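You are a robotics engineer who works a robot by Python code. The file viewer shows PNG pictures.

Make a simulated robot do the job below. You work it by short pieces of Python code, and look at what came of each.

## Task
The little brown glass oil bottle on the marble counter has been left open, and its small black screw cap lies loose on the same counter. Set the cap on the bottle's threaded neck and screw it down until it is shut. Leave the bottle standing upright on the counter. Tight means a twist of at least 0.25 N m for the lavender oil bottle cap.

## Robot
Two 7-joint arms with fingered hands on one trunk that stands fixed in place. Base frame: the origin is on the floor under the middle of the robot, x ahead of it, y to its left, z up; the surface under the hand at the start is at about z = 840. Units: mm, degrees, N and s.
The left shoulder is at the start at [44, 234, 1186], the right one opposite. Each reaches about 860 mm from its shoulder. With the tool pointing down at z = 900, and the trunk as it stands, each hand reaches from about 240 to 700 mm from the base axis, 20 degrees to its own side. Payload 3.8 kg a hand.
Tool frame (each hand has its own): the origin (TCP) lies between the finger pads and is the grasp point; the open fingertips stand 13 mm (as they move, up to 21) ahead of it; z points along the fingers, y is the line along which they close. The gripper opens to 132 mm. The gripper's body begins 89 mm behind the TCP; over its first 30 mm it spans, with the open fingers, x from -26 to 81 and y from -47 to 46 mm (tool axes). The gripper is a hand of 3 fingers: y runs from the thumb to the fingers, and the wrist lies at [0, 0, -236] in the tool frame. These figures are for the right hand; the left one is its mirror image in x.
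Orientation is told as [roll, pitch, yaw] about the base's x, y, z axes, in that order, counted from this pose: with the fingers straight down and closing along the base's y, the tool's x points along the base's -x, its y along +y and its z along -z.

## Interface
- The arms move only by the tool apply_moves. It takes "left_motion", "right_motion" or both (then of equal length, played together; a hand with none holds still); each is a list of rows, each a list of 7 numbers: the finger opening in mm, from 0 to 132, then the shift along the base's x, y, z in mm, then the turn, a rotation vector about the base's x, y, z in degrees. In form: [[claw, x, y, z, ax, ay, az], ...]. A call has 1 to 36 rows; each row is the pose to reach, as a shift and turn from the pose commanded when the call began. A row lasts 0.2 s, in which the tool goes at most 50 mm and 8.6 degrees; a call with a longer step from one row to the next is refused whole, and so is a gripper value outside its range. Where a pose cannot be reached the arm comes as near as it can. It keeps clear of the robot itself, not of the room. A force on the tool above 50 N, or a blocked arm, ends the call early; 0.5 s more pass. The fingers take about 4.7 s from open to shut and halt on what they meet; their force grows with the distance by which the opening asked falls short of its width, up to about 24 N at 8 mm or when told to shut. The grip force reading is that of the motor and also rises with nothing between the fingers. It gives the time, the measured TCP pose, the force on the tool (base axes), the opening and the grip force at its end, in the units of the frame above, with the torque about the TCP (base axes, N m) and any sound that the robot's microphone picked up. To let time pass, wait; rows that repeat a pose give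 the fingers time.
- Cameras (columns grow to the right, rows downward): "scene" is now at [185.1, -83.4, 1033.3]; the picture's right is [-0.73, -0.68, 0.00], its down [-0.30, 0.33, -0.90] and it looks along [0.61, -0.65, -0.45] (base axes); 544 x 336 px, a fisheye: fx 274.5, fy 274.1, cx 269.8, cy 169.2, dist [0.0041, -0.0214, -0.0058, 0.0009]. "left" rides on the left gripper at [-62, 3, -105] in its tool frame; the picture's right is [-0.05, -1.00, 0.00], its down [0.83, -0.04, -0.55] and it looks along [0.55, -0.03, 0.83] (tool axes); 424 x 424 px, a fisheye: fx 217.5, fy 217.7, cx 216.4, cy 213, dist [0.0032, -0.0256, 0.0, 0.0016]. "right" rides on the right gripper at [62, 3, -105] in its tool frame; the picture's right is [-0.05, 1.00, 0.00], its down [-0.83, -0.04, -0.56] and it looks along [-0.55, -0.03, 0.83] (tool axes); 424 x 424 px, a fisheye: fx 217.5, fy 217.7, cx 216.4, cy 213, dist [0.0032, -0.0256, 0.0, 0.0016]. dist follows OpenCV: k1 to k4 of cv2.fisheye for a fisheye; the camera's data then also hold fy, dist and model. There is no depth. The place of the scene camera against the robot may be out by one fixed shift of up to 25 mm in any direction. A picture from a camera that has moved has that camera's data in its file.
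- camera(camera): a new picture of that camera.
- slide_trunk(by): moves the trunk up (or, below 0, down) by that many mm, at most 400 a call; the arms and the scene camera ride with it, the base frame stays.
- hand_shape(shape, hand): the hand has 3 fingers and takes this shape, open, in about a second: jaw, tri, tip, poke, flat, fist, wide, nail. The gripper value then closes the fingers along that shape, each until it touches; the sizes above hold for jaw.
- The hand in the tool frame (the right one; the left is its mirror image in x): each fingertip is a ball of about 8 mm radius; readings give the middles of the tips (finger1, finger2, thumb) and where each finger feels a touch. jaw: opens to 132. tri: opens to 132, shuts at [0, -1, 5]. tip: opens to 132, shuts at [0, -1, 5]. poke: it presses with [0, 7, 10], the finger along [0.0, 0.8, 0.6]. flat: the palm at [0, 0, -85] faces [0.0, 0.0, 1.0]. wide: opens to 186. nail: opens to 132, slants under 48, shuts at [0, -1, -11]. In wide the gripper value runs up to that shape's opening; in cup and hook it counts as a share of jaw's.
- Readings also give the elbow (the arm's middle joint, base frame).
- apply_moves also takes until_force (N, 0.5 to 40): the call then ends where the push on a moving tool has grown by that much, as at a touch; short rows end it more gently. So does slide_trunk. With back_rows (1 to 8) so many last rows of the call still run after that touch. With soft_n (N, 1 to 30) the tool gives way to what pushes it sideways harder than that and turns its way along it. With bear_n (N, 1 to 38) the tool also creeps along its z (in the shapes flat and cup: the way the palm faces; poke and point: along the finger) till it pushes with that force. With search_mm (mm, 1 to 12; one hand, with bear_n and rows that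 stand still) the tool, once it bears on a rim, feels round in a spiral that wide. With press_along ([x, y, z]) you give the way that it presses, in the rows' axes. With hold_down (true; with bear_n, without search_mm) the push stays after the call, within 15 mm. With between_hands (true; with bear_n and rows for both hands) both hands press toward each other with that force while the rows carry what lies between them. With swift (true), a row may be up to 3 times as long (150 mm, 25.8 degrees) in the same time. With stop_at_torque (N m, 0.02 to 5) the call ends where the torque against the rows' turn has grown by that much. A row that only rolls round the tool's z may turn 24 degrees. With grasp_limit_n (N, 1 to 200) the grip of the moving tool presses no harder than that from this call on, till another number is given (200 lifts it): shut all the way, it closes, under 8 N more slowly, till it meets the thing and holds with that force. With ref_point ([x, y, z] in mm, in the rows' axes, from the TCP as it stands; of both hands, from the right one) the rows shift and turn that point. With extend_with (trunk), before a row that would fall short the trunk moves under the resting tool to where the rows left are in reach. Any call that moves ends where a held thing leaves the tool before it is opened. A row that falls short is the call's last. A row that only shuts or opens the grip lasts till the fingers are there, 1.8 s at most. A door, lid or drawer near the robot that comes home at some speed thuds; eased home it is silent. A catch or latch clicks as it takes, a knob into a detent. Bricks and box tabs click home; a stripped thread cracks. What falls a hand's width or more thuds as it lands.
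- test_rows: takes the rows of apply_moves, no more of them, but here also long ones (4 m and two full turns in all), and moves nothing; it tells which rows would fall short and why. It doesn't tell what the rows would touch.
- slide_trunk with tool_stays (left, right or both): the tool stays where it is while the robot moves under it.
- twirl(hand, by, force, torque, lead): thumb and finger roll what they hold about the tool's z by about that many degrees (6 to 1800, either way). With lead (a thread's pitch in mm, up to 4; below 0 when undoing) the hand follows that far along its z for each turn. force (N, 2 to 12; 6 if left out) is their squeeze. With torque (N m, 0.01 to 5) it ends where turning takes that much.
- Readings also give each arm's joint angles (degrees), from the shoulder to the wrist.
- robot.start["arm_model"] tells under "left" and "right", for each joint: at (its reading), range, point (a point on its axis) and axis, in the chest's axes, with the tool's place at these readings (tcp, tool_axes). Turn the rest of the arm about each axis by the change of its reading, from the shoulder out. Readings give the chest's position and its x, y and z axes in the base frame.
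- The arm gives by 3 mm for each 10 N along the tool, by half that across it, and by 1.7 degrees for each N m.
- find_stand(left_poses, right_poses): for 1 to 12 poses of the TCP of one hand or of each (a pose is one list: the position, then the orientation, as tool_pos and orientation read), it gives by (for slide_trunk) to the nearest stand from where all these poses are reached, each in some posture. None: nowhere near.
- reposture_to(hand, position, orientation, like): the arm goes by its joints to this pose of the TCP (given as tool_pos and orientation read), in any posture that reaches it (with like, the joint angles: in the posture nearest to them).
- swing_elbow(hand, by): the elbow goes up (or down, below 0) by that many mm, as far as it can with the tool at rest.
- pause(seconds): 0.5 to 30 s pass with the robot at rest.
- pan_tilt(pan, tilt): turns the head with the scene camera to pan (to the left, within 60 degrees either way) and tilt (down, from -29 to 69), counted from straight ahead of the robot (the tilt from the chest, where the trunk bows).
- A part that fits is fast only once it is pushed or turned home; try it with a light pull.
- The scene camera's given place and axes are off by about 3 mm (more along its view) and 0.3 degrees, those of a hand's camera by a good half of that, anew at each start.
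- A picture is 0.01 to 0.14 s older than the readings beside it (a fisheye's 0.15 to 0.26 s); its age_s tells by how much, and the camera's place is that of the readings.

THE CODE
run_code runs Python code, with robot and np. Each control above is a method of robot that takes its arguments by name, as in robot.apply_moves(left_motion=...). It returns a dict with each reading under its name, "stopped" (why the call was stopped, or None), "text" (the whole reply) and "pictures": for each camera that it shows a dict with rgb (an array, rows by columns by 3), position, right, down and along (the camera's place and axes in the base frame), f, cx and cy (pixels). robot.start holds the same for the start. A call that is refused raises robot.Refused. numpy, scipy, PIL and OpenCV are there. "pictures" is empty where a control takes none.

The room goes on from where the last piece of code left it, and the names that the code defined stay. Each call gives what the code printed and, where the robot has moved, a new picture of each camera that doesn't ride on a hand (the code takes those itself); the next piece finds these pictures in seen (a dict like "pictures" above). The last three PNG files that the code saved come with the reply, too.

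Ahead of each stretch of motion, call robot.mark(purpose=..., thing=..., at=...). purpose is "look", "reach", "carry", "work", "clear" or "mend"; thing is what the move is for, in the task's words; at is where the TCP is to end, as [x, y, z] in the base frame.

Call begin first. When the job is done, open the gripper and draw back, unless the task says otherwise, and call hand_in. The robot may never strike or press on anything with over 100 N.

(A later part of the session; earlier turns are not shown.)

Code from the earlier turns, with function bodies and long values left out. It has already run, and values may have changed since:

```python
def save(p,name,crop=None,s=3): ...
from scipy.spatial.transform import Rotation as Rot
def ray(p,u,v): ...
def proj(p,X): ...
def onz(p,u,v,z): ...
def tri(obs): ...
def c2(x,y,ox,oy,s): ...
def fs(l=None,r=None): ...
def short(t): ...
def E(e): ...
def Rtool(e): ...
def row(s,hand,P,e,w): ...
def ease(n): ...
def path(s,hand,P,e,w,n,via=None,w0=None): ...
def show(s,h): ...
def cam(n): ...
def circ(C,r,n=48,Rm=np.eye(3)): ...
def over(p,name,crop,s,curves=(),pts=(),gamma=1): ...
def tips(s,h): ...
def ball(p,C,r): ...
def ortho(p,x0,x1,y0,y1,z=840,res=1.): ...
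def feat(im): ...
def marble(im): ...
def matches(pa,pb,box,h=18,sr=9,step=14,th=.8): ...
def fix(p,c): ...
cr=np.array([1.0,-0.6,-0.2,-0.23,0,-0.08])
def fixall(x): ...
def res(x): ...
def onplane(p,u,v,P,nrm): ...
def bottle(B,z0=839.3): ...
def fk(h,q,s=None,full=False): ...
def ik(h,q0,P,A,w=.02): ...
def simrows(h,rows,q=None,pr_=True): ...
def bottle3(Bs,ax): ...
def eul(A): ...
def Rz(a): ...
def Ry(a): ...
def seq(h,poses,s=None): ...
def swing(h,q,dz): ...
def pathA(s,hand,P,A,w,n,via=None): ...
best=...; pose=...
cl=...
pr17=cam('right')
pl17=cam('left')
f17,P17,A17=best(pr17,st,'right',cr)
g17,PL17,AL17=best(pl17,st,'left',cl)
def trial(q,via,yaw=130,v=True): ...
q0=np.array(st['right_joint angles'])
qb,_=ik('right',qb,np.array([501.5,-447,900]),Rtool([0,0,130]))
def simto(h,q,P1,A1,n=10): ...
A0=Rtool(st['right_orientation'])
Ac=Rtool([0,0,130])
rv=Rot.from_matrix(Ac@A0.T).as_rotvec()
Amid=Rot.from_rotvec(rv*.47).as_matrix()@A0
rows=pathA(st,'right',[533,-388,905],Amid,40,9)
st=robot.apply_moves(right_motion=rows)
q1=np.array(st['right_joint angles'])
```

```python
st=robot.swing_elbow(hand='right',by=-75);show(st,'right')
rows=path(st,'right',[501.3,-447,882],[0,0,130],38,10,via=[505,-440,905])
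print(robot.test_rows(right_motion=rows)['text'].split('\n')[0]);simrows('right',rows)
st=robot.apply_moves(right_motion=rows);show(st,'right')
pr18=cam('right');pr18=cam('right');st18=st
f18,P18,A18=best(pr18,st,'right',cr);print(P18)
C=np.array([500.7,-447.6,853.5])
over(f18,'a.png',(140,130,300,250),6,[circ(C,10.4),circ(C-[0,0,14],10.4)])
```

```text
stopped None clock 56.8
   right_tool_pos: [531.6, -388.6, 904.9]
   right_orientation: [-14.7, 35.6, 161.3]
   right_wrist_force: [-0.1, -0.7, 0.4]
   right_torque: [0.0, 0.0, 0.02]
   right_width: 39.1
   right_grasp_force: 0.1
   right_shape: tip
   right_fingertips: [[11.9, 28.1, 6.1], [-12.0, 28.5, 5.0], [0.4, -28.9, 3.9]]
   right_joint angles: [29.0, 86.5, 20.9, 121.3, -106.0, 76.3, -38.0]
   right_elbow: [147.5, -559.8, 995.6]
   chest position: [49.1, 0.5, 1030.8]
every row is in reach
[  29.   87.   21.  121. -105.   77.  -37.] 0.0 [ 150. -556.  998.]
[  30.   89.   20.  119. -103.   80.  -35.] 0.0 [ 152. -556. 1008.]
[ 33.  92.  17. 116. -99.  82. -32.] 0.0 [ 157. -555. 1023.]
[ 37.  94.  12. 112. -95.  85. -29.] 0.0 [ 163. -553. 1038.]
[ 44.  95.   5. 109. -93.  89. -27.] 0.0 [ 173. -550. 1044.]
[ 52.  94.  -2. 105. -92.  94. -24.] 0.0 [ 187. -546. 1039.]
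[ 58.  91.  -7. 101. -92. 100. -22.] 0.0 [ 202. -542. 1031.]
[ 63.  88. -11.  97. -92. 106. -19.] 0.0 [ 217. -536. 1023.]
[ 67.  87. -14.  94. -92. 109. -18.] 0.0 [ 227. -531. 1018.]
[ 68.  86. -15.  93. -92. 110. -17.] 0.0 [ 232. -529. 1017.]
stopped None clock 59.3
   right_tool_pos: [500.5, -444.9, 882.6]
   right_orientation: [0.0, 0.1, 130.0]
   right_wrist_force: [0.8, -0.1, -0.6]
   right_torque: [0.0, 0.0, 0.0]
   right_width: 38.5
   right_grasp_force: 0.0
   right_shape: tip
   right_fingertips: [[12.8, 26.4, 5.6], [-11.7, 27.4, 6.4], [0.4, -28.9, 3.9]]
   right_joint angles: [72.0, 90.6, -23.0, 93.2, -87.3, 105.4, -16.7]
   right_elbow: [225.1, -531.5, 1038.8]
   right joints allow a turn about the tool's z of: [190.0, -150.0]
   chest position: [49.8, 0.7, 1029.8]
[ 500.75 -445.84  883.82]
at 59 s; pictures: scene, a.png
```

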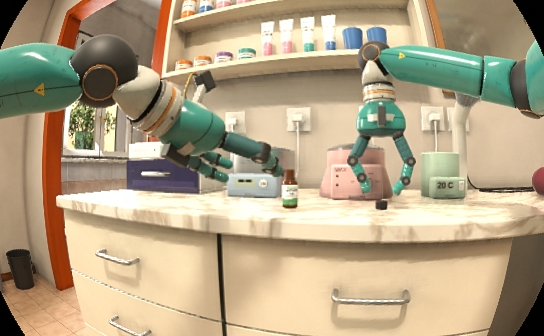

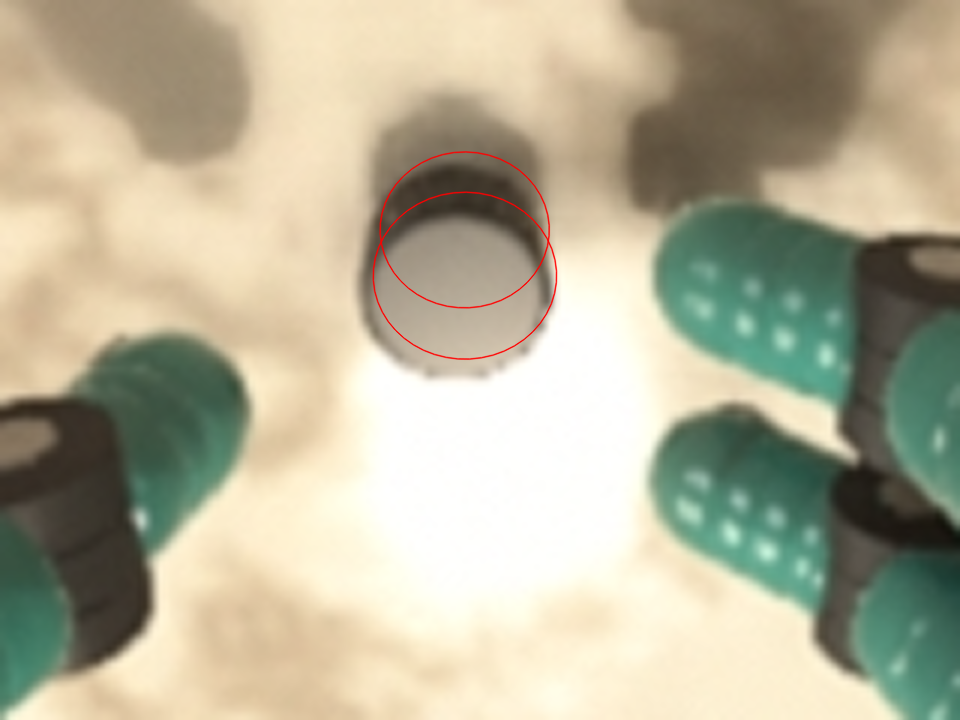

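```python
C=onz(f18,*c2(458,294,140,130,6),854.5);print(C,A18.T@(C-P18))
st=robot.swing_elbow(hand='right',by=70);show(st,'right')
pr19=cam('right');pr19=cam('right');f19,P19,A19=best(pr19,st,'right',cr);print(P19)
over(f19,'b.png',(140,130,300,250),6,[circ(C,10.4),circ(C-[0,0,14],10.4)])
d=C-A18@[0,1.3,0]-(P18+P19)/2;print(d)
zz=P19[2]
rows=[[38,d[0]*k,d[1]*k,z-zz,0,0,0] for k,z in ((.5,873),(1,864),(1,859),(1,857),(1,855.7),(1,854.5),(1,853.5))]
st=robot.apply_moves(right_motion=[[float(v) for v in r] for r in rows],until_force=2.5);show(st,'right')
pr20=cam('right');pr20=cam('right');f20,P20,A20=best(pr20,st,'right',cr);print(P20)
over(f20,'a.png',(140,140,300,260),7,[circ(C,10.4),circ(C-[0,0,14],10.4)])
```

```text
[ 500.31 -445.89  854.5 ] [-0.3   0.36 29.32]
stopped None clock 61.0
   right_tool_pos: [500.6, -444.8, 882.3]
   right_orientation: [0.0, 0.1, 130.0]
   right_wrist_force: [-0.1, -1.4, 0.4]
   right_torque: [0.05, 0.0, 0.0]
   right_width: 38.5
   right_grasp_force: 0.0
   right_shape: tip
   right_fingertips: [[12.8, 26.4, 5.6], [-11.7, 27.4, 6.4], [0.4, -28.9, 3.9]]
   right_joint angles: [109.4, 99.9, -73.7, 94.8, -76.9, 91.0, -18.6]
   right_elbow: [214.7, -528.8, 1107.1]
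   chest position: [49.4, 0.4, 1029.7]
[ 500.83 -445.96  882.87]
[  0.52   0.85 -28.85]
stopped stopped in row 7 (right hand): the force on the tool changed by as much as was asked; the commanded pose now lies on the row's line, as far along as the tool got clock 63.4
   right_tool_pos: [501.2, -445.2, 854.0]
   right_orientation: [0.1, 0.2, 130.0]
   right_wrist_force: [-0.2, -0.4, 0.4]
   right_torque: [-0.03, -0.02, 0.0]
   right_width: 38.5
   right_grasp_force: 0.1
   right_shape: tip
   right_fingertips: [[11.9, 27.6, 5.3], [-12.1, 27.0, 4.7], [0.4, -28.9, 3.9]]
   right_touch: [-, [-12.8, 27.6, 15.1], -]
   right_joint angles: [106.1, 99.6, -74.5, 95.9, -77.8, 86.9, -18.2]
   right_elbow: [215.8, -527.7, 1103.5]
   right joints allow a turn about the tool's z of: [190.0, -150.0]
   chest position: [49.3, 0.4, 1029.7]
   stopped in row 7 (right hand): the force on the tool changed by as much as was asked; the commanded pose now lies on the row's line, as far along as the tool got
[ 501.06 -445.69  854.12]
at 63 s; pictures: scene, b.png, a.png
```

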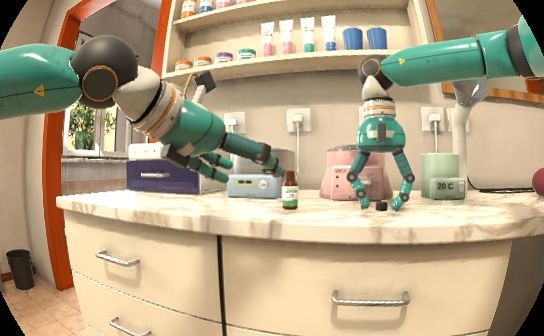

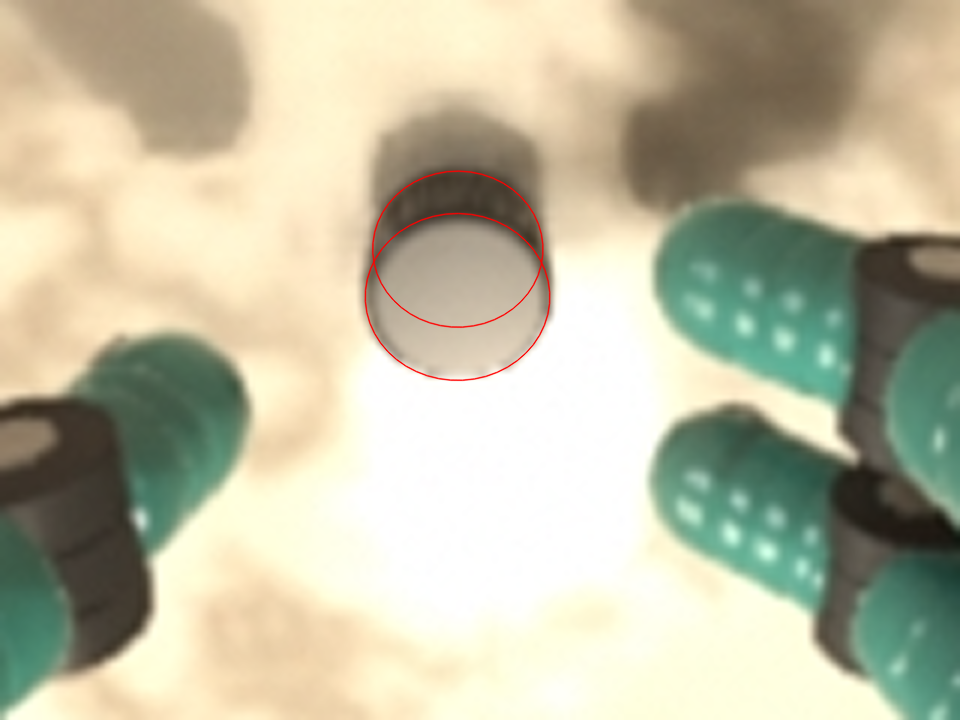

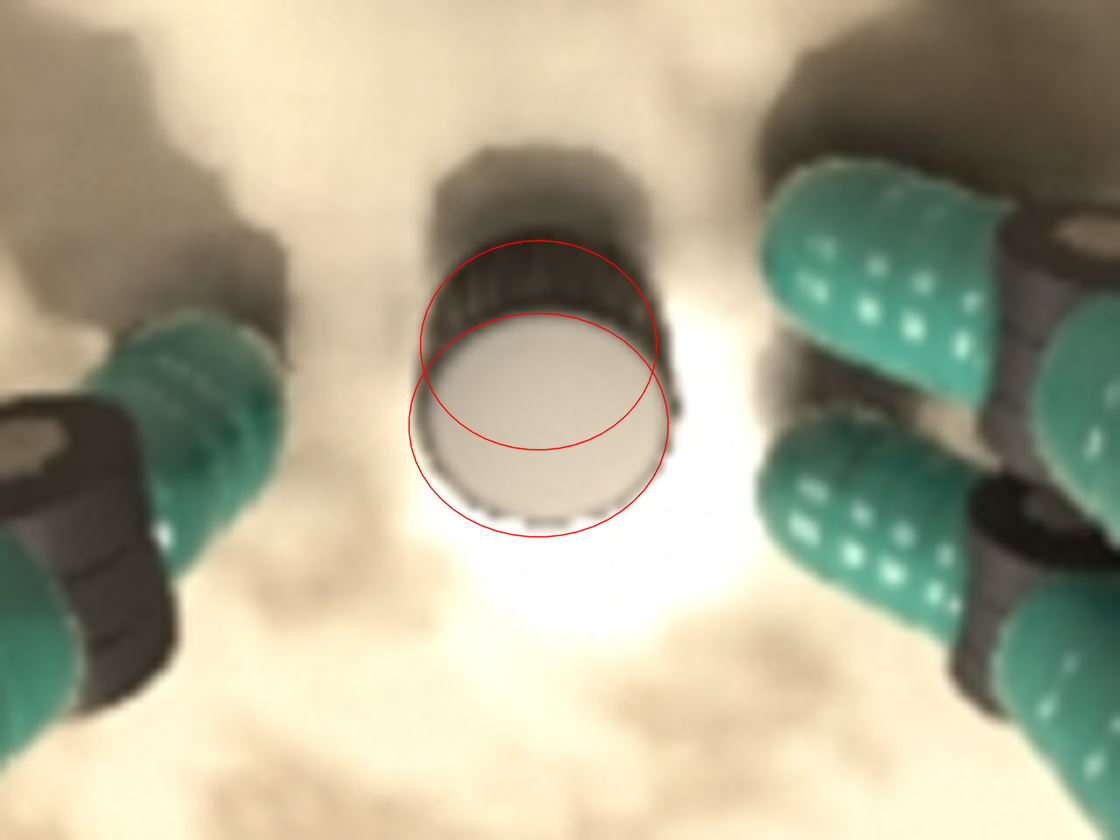

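```python
d=A20@[0.7,0,0]
st=robot.apply_moves(right_motion=[[0,float(d[0]),float(d[1]),0.2,0,0,0]],grasp_limit_n=9);show(st,'right')
q=cam('right');q=cam('right');over(q,'a.png',(140,140,300,260),6)
B=np.array([611.2,-322.0])
AL=Rtool([0,-70,-63]);GL=np.array([*B,864.0])-4*AL[:,2]-0.5*AL[:,1]
robot.mark(purpose='reach',thing='oil bottle',at=list(map(float,GL)))
rows=pathA(st,'left',GL-42*AL[:,2],AL,78,12)
print(robot.test_rows(left_motion=rows)['text'].split('\n')[0]);print(simrows('left',rows,pr_=False))
st=robot.apply_moves(left_motion=rows,until_force=4);show(st,'left')
pl21=cam('left');pl21=cam('left');g21,PL21,AL21=best(pl21,st,'left',cl);print(PL21,AL21.T@(GL-PL21))
over(g21,'b.png',(110,60,330,260),5,bottle(B,840)+[ball(g21,t,8) for t in PL21+np.array(st['left_fingertips'])@AL21.T])
```

```text
stopped None clock 65.2
   right_tool_pos: [501.2, -445.2, 853.8]
   right_orientation: [0.0, 0.2, 130.0]
   right_wrist_force: [-0.2, -0.3, -0.1]
   right_torque: [0.0, 0.02, 0.01]
   right_width: 13.8
   right_grasp_force: 8.9
   right_shape: tip
   right_fingertips: [[12.1, 13.1, 5.1], [-12.2, 14.0, 4.9], [-0.2, -15.1, 3.7]]
   right_touch: [[7.5, 9.7, 4.8], [-6.7, 10.2, 2.8], [0.7, -9.5, 2.2]]
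   right_joint angles: [106.1, 99.6, -74.5, 95.9, -77.8, 86.9, -18.2]
   right_elbow: [215.8, -527.7, 1103.5]
   right joints allow a turn about the tool's z of: [190.0, -150.0]
   chest position: [49.4, 0.4, 1029.7]
every row is in reach
[ 106.87   21.77  -69.68   80.1  -140.12   27.35  -50.63]
stopped None clock 69.6
   left_tool_pos: [591.1, -284.2, 881.5]
   left_orientation: [-0.3, -69.7, -62.9]
   left_wrist_force: [0.4, -0.1, 0.5]
   left_torque: [0.0, 0.0, -0.02]
   left_width: 78.3
   left_grasp_force: 0.1
   left_shape: jaw
   left_fingertips: [[-11.6, 47.2, 5.1], [12.1, 47.1, 4.6], [-0.3, -48.0, 4.2]]
   left_joint angles: [106.5, 21.5, -69.1, 80.1, -139.8, 27.7, -51.5]
   left_elbow: [410.7, 200.9, 959.6]
   left joints allow a turn about the tool's z of: [170.0, -290.0]
   chest position: [49.4, 0.4, 1029.8]
[ 590.59 -283.86  881.52] [ 1.42  0.7  42.72]
at 70 s; pictures: scene, a.png, b.png
```

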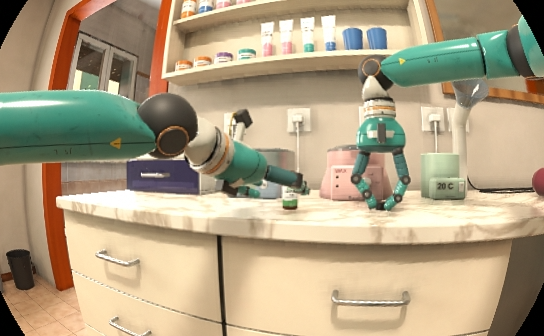

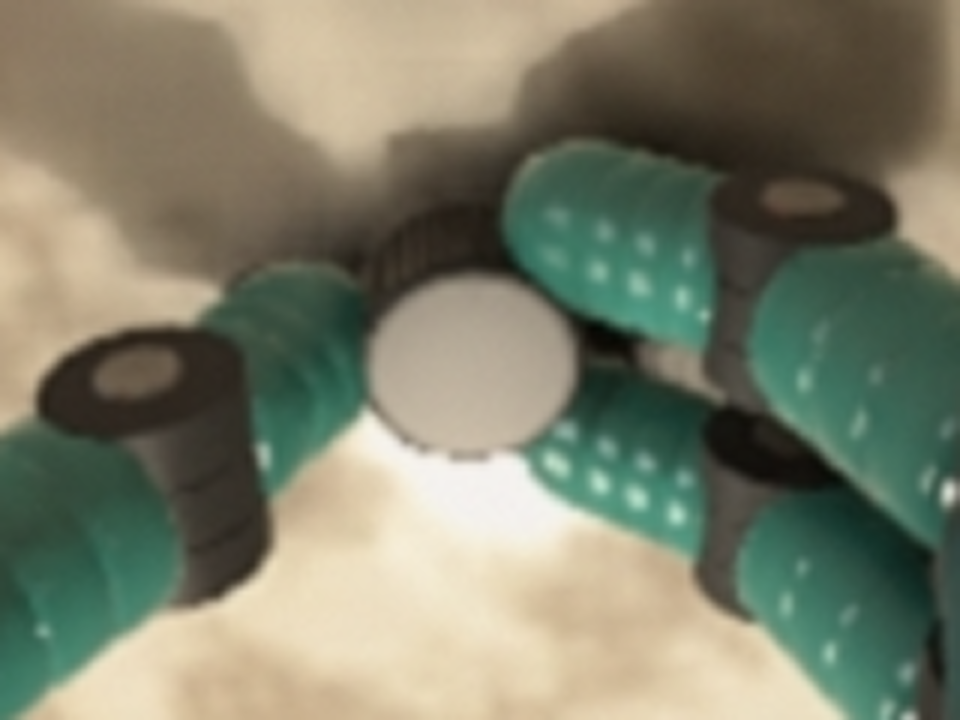

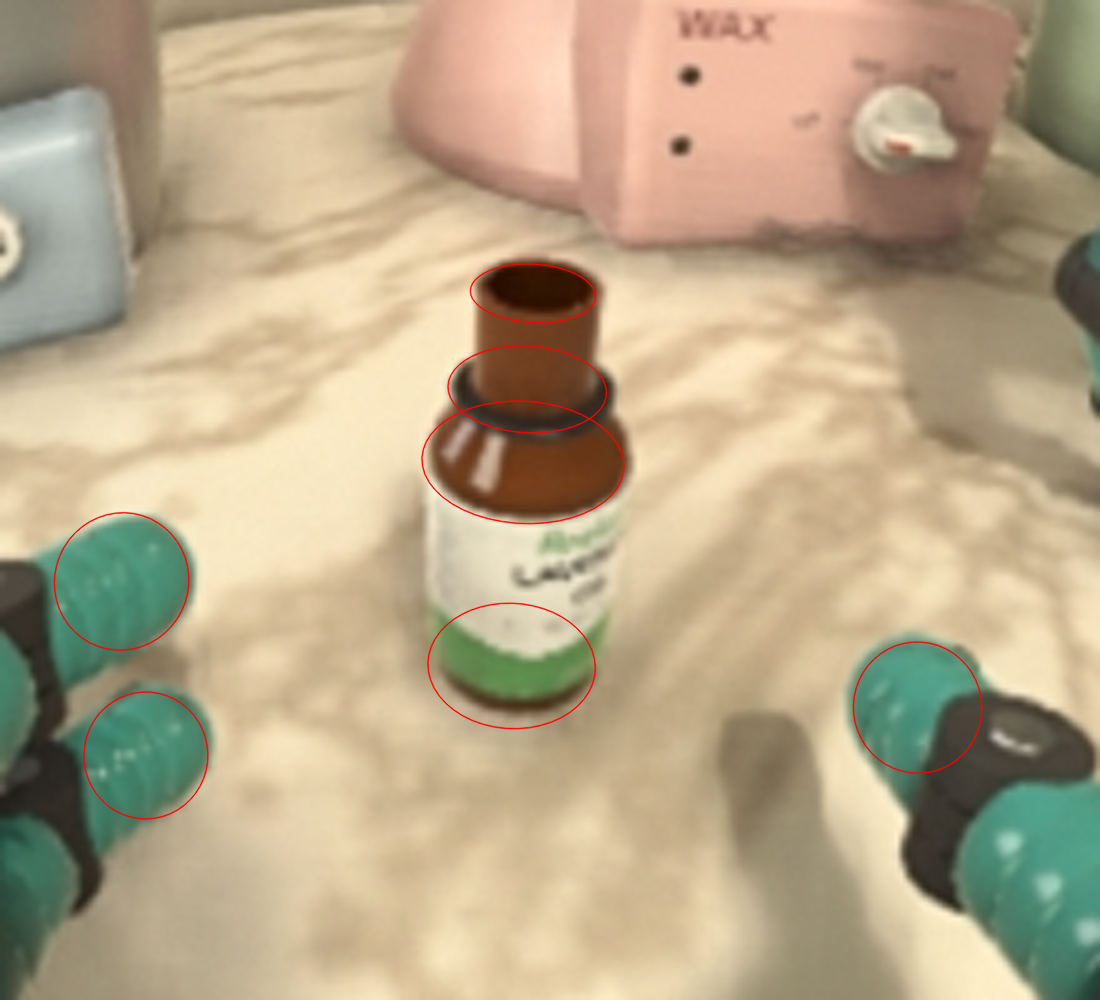

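```python
d=AL21@[1.0,-0.5,43.0]
rows=[[78,*map(float,d*t),0,0,0] for t in ease(10)]
st=robot.apply_moves(left_motion=rows,until_force=3);show(st,'left')
pl22=cam('left');pl22=cam('left');g22,PL22,AL22=best(pl22,st,'left',cl);print(PL22,AL22.T@(GL-PL22))
over(g22,'b.png',(110,80,330,260),5,bottle(B,840)+[ball(g22,t,8) for t in PL22+np.array(st['left_fingertips'])@AL22.T])
pr22=cam('right');save(pr22,'r.png',s=2)
```

```text
stopped None clock 72.0
   left_tool_pos: [608.7, -318.8, 864.2]
   left_orientation: [-0.2, -69.7, -62.9]
   left_wrist_force: [0.2, 0.3, 0.6]
   left_torque: [-0.03, 0.01, 0.0]
   left_width: 78.3
   left_grasp_force: 0.1
   left_shape: jaw
   left_fingertips: [[-11.6, 47.2, 5.1], [12.1, 47.1, 4.6], [-0.3, -48.0, 4.2]]
   left_joint angles: [109.2, 14.3, -72.1, 66.8, -135.0, 21.7, -55.6]
   left_elbow: [404.1, 160.7, 962.7]
   left joints allow a turn about the tool's z of: [170.0, -290.0]
   chest position: [49.4, 0.4, 1029.7]
[ 608.08 -318.61  864.91] [-0.67  0.74  0.47]
at 72 s; pictures: scene, b.png, r.png
```

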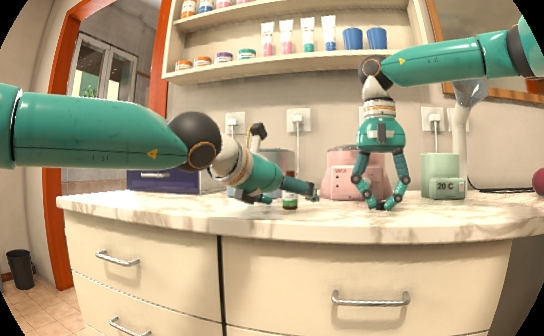

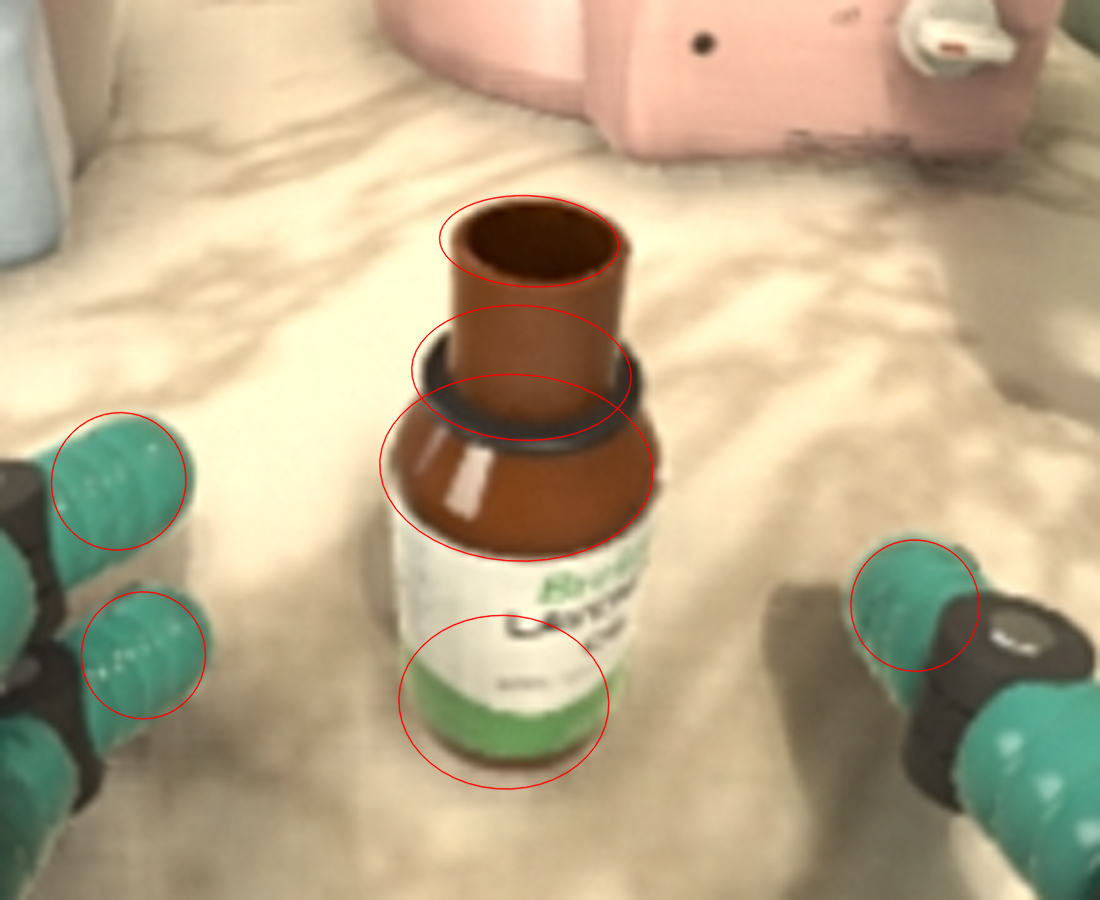

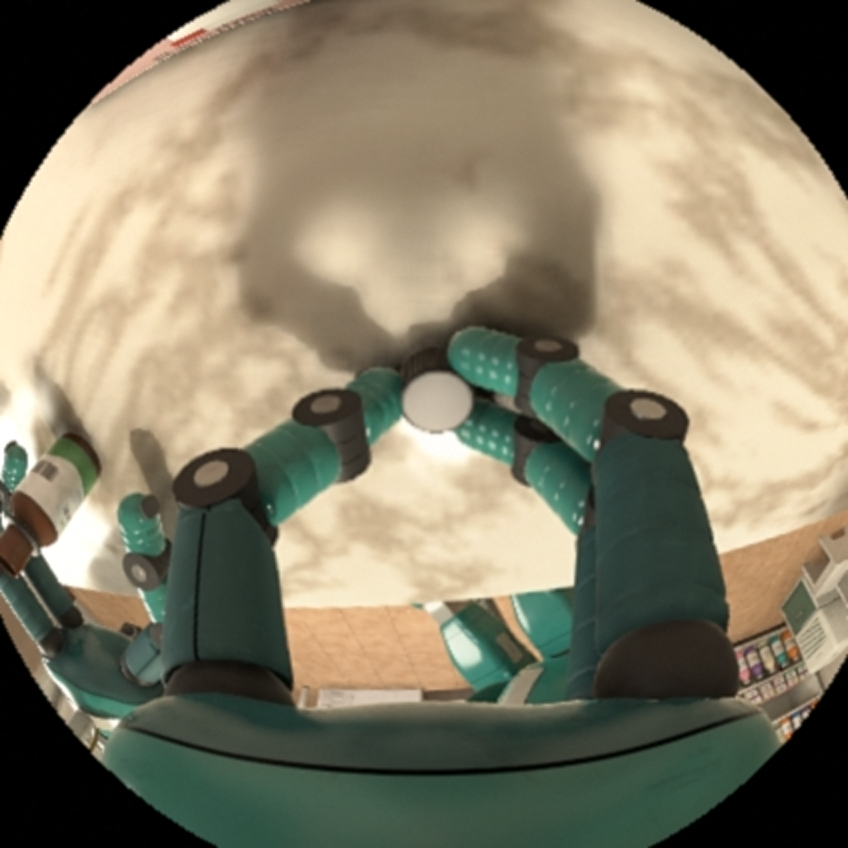

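```python
st=robot.apply_moves(left_motion=[[36,0,0,0,0,0,0]])
st=robot.apply_moves(left_motion=[[0,0,0,0,0,0,0]],grasp_limit_n=6);show(st,'left')
q=cam('left');q=cam('left');over(best(q,st,'left',cl)[0],'a.png',(110,80,330,260),4,bottle(B,840))
if st['left_grasp_force']>4 and 20<st['left_width']<30:
    st=robot.apply_moves(left_motion=[[0,0,0,0,0,0,0]],grasp_limit_n=20);show(st,'left')
pl23=cam('left');pl23=cam('left');g23,PL23,AL23=best(pl23,st,'left',cl)
over(g23,'b.png',(110,80,330,260),5,bottle(B,840))
```

```text
stopped None clock 75.0
   left_tool_pos: [608.8, -318.6, 864.1]
   left_orientation: [-0.2, -69.7, -62.9]
   left_wrist_force: [-0.3, 1.2, 0.0]
   left_mean force: [0.37, 0.05, 0.02]
   left_torque: [0.0, 0.03, -0.04]
   left_width: 25.8
   left_grasp_force: 5.7
   left_shape: jaw
   left_fingertips: [[-11.9, 20.3, 5.9], [12.4, 19.6, 5.0], [-0.5, -19.9, 3.6]]
   left_touch: [[-11.3, 14.4, 3.1], [11.0, 13.7, 5.4], [0.3, -13.2, 3.0]]
   left_joint angles: [109.2, 14.3, -72.1, 66.8, -135.1, 21.7, -55.6]
   left_elbow: [404.1, 160.7, 962.7]
   left joints allow a turn about the tool's z of: [170.0, -290.0]
   chest position: [49.4, 0.4, 1029.7]
stopped None clock 75.7
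   left_tool_pos: [608.7, -318.7, 864.2]
   left_orientation: [-0.2, -69.7, -62.9]
   left_wrist_force: [0.4, 0.4, 0.6]
   left_mean force: [0.0, -0.1, 0.45]
   left_torque: [-0.02, 0.01, 0.03]
   left_width: 23.7
   left_grasp_force: 20.1
   left_shape: jaw
   left_fingertips: [[-12.0, 19.5, 4.9], [12.4, 19.6, 5.0], [0.9, -19.3, 3.4]]
   left_touch: [[-11.2, 14.3, 3.5], [10.7, 13.9, 5.0], [-0.1, -12.4, 2.9]]
   left_joint angles: [109.2, 14.3, -72.1, 66.8, -135.1, 21.7, -55.6]
   left_elbow: [404.1, 160.7, 962.7]
   left joints allow a turn about the tool's z of: [170.0, -290.0]
   chest position: [49.4, 0.4, 1029.7]
at 76 s; pictures: scene, a.png, b.png
```

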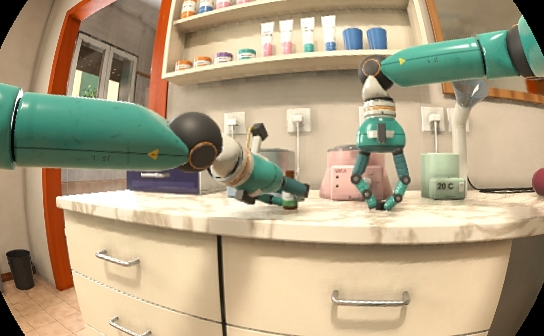

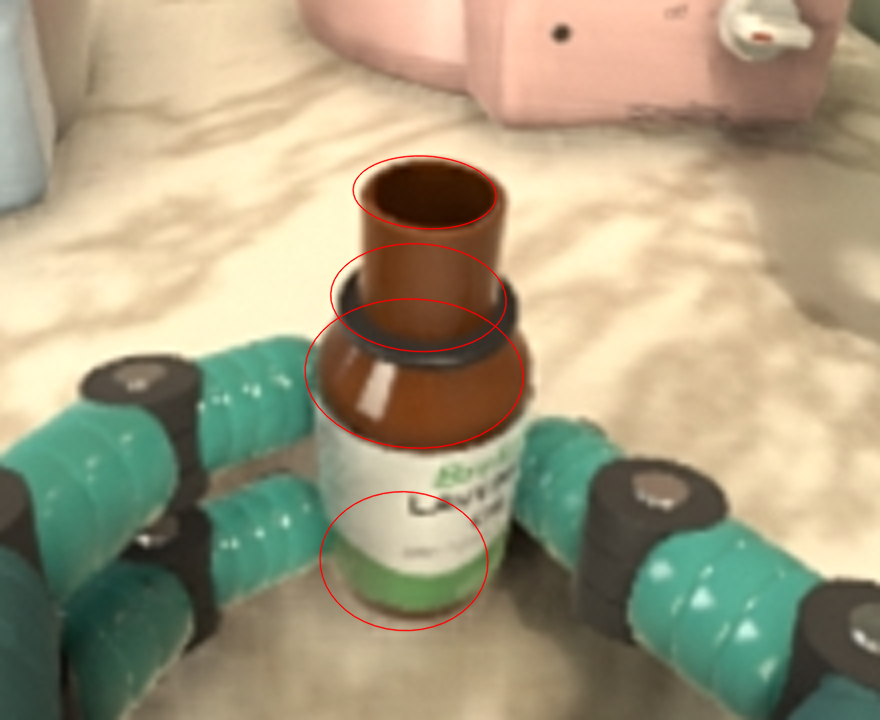

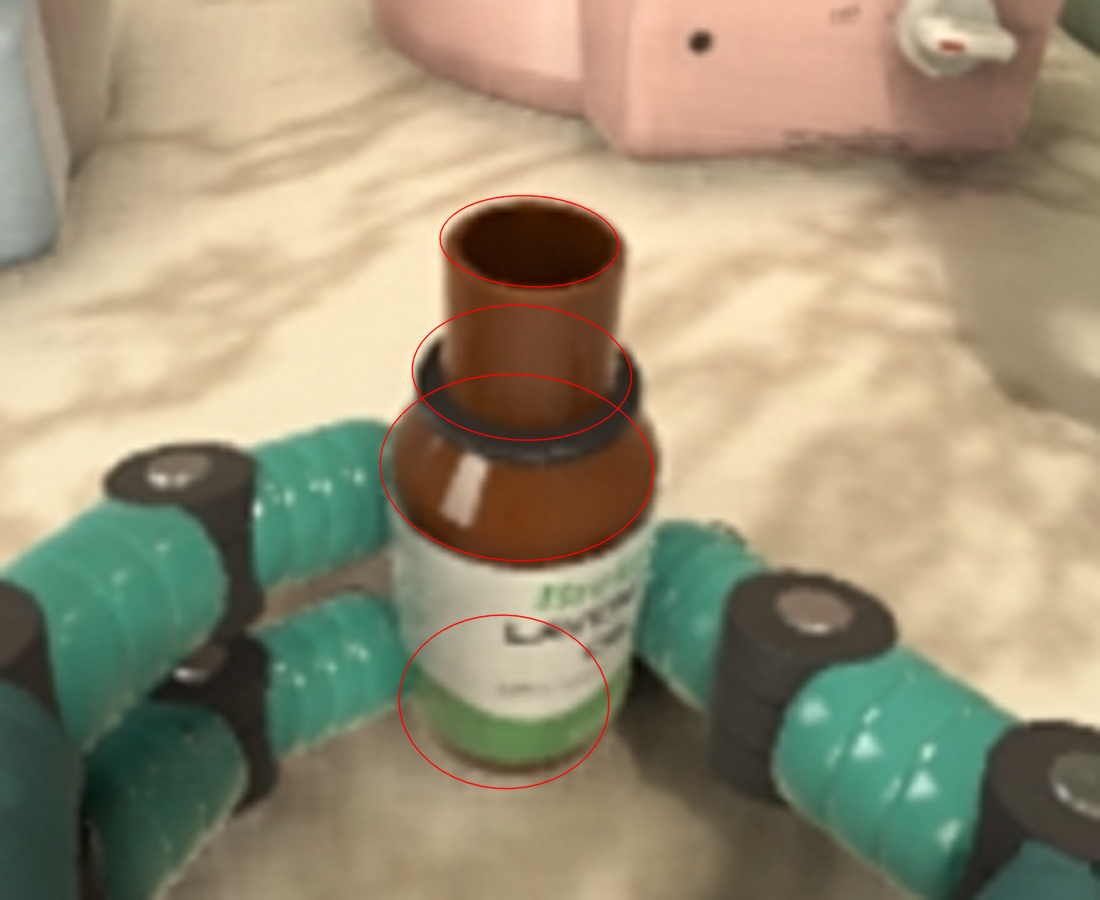

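```python
P0,A0=pose(st,'right')
T=np.array([*B,942.])-A0@[0,1.6,0]
robot.mark(purpose='carry',thing='black screw cap',at=list(map(float,T)))
c1=P0+[0,0,110];c2_=T+[-25,-28,30]
rows=[[0,*map(float,(1-t)**3*P0+3*t*(1-t)**2*c1+3*t*t*(1-t)*c2_+t**3*T-P0),0,0,0] for t in ease(16)]
t=robot.test_rows(right_motion=rows)['text'];print(t);print(simrows('right',rows,pr_=False))
if 'short' not in t:
    st=robot.apply_moves(right_motion=rows);show(st,'right');show(st,'left')
pl24=cam('left');pl24=cam('left');g24,PL24,AL24=best(pl24,st,'left',cl)
pr24=cam('right');f24,P24,A24=best(pr24,st,'right',cr);print(P24)
C=P24+A24@[0,1.6,0]
over(g24,'b.png',(120,0,320,240),5,bottle(B,840)+[circ(C,10.4),circ(C-[0,0,14],10.4)])
over(f24,'a.png',(150,115,290,240),8,bottle(B,840)+[circ(C,10.4),circ(C-[0,0,14],10.4)])
save(cam('scene'),'s.png',(230,110,340,220),8)
```

```text
every row is in reach
right fingertips at the last pose, as now bent (base frame): [[610.0, -340.0, 938.0], [595.0, -322.0, 938.0], [625.0, -312.0, 939.0]]
[121.78  71.03 -71.58  70.12 -82.   102.99 -11.95]
stopped None clock 79.2
   right_tool_pos: [612.9, -321.6, 943.3]
   right_orientation: [0.1, 0.2, 130.0]
   right_wrist_force: [0.4, 0.0, -0.7]
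   right_torque: [0.0, -0.03, 0.02]
   right_width: 13.3
   right_grasp_force: 8.9
   right_shape: tip
   right_fingertips: [[11.9, 13.0, 4.4], [-12.2, 14.0, 4.9], [-0.2, -15.1, 3.7]]
   right_touch: [[7.0, 10.7, 4.5], [-7.8, 11.6, 4.7], [-0.1, -8.7, 3.8]]
   right_joint angles: [121.9, 71.0, -71.3, 70.1, -82.1, 103.4, -11.9]
   right_elbow: [346.1, -430.8, 1110.0]
   right joints allow a turn about the tool's z of: [180.0, -160.0]
   chest position: [50.9, -0.7, 1029.2]
stopped None clock 79.2
   left_tool_pos: [608.7, -318.7, 864.2]
   left_orientation: [-0.2, -69.7, -62.9]
   left_wrist_force: [1.0, 0.1, 0.5]
   left_torque: [0.0, 0.0, 0.0]
   left_width: 23.7
   left_grasp_force: 20.4
   left_shape: jaw
   left_fingertips: [[-12.0, 19.5, 4.9], [12.4, 19.6, 5.0], [0.9, -19.3, 3.4]]
   left_touch: [[-10.8, 15.0, 2.9], [10.2, 14.6, 6.0], [0.0, -12.9, 2.8]]
   left_joint angles: [109.4, 14.4, -72.1, 66.9, -135.0, 21.8, -55.6]
   left_elbow: [404.1, 160.7, 962.7]
   chest position: [50.9, -0.7, 1029.2]
[ 612.77 -321.92  943.68]
at 79 s; pictures: scene, b.png, a.png, s.png
```

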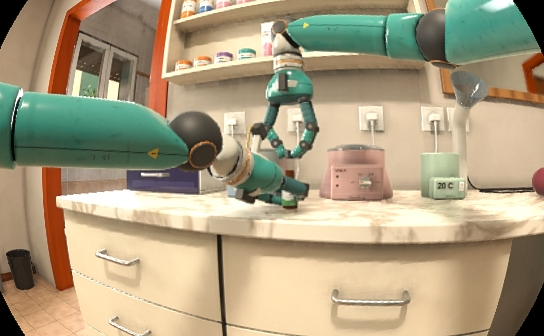

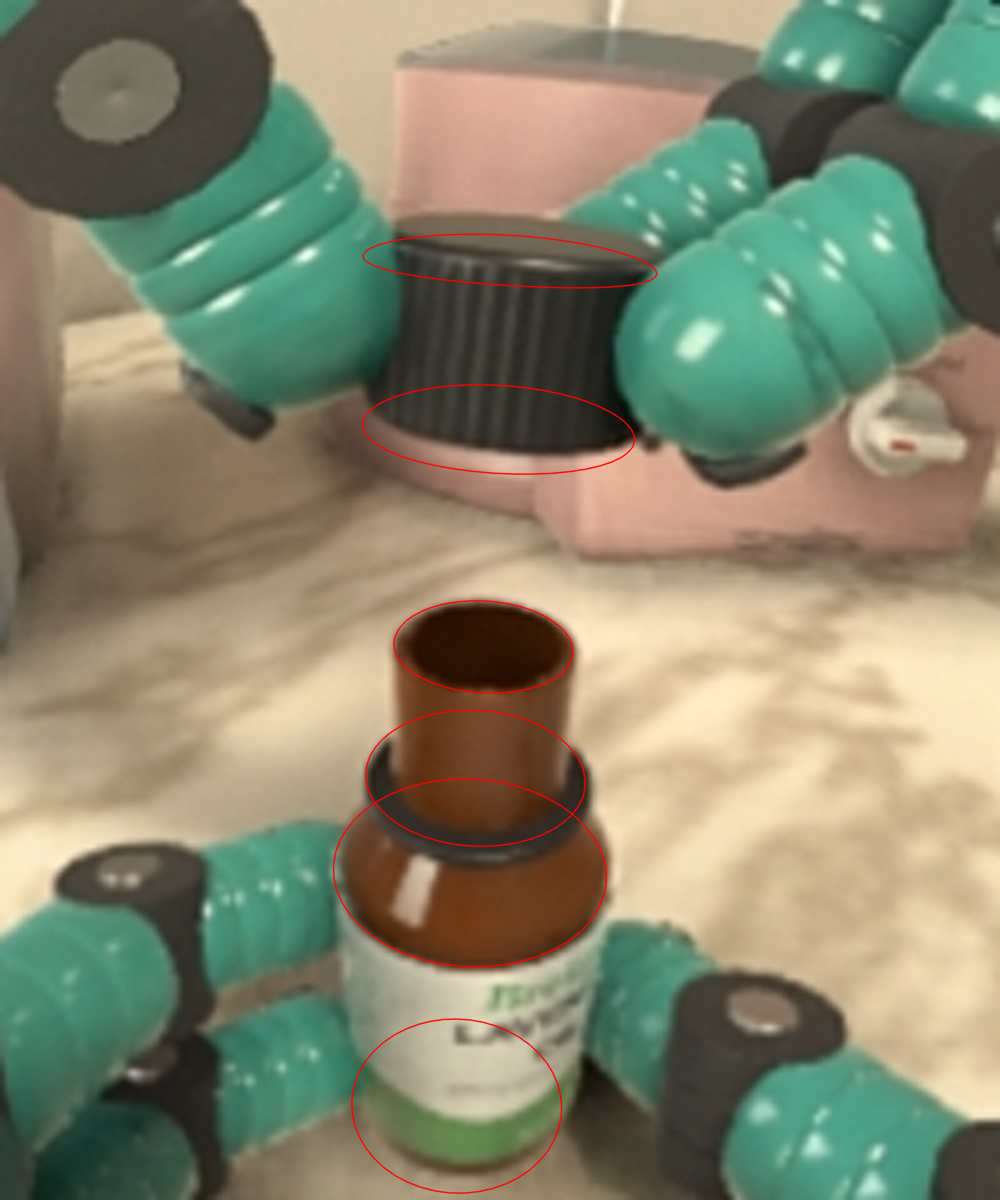

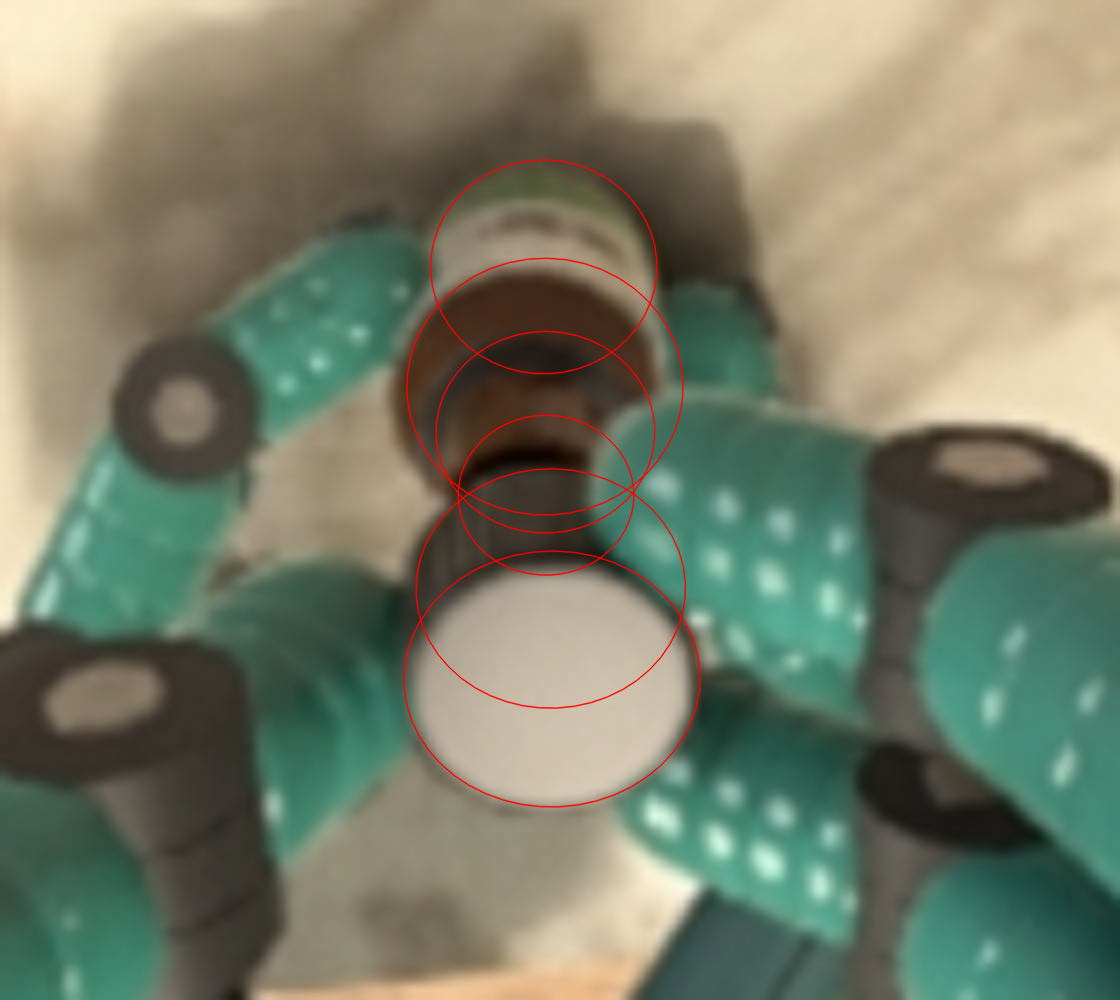

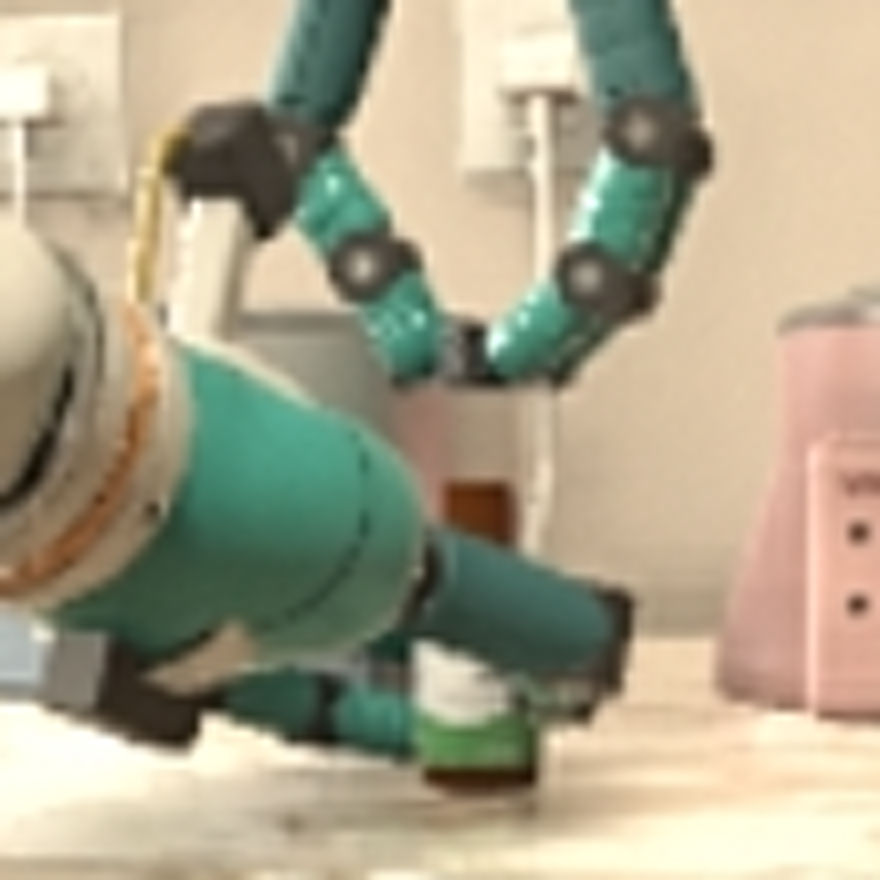

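```python
d=A24@[-2.2,-0.9,0]+[0,0,-18]
robot.mark(purpose='carry',thing='black screw cap',at=[612,-320,914])
rows=[[0,float(d[0]*min(1,1.5*t)),float(d[1]*min(1,1.5*t)),float(d[2]*t),0,0,0] for t in ease(6)]
st=robot.apply_moves(right_motion=rows,until_force=3);show(st,'right')
pl25=cam('left');pl25=cam('left');g25,PL25,AL25=best(pl25,st,'left',cl)
pr25=cam('right');f25,P25,A25=best(pr25,st,'right',cr);print(P25,P24+d)
g25=dict(g24,rgb=pl25['rgb'])
C=np.array([*B,926.7])
over(g25,'b.png',(150,60,290,200),7,bottle(B,840)+[circ(C,10.4),circ(C-[0,0,14],10.4)],gamma=.7)
C2=P25+A25@[0,1.4,-1]
over(f25,'a.png',(150,115,290,240),8,bottle(C2[:2],840)+[circ(C2,10.4),circ(C2-[0,0,14],10.4)],gamma=.7)
save(cam('scene'),'s.png',(260,140,320,215),12)
```

```text
stopped None clock 80.7
   right_tool_pos: [612.4, -319.2, 926.3]
   right_orientation: [0.1, 0.2, 130.0]
   right_wrist_force: [-0.2, 0.0, -0.1]
   right_torque: [-0.02, 0.03, -0.01]
   right_width: 13.3
   right_grasp_force: 8.9
   right_shape: tip
   right_fingertips: [[11.9, 13.0, 4.4], [-12.2, 14.0, 4.9], [-0.2, -15.1, 3.7]]
   right_touch: [[7.4, 9.6, 4.9], [-7.1, 10.6, 4.1], [-0.2, -9.1, 3.2]]
   right_joint angles: [119.9, 71.4, -71.3, 72.0, -82.3, 101.3, -10.9]
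   right_elbow: [342.2, -436.4, 1099.9]
   right joints allow a turn about the tool's z of: [180.0, -160.0]
   chest position: [50.9, -0.7, 1029.2]
[ 612.26 -319.68  925.84] [ 612.05 -319.65  925.67]
at 81 s; pictures: scene, b.png, a.png, s.png
```

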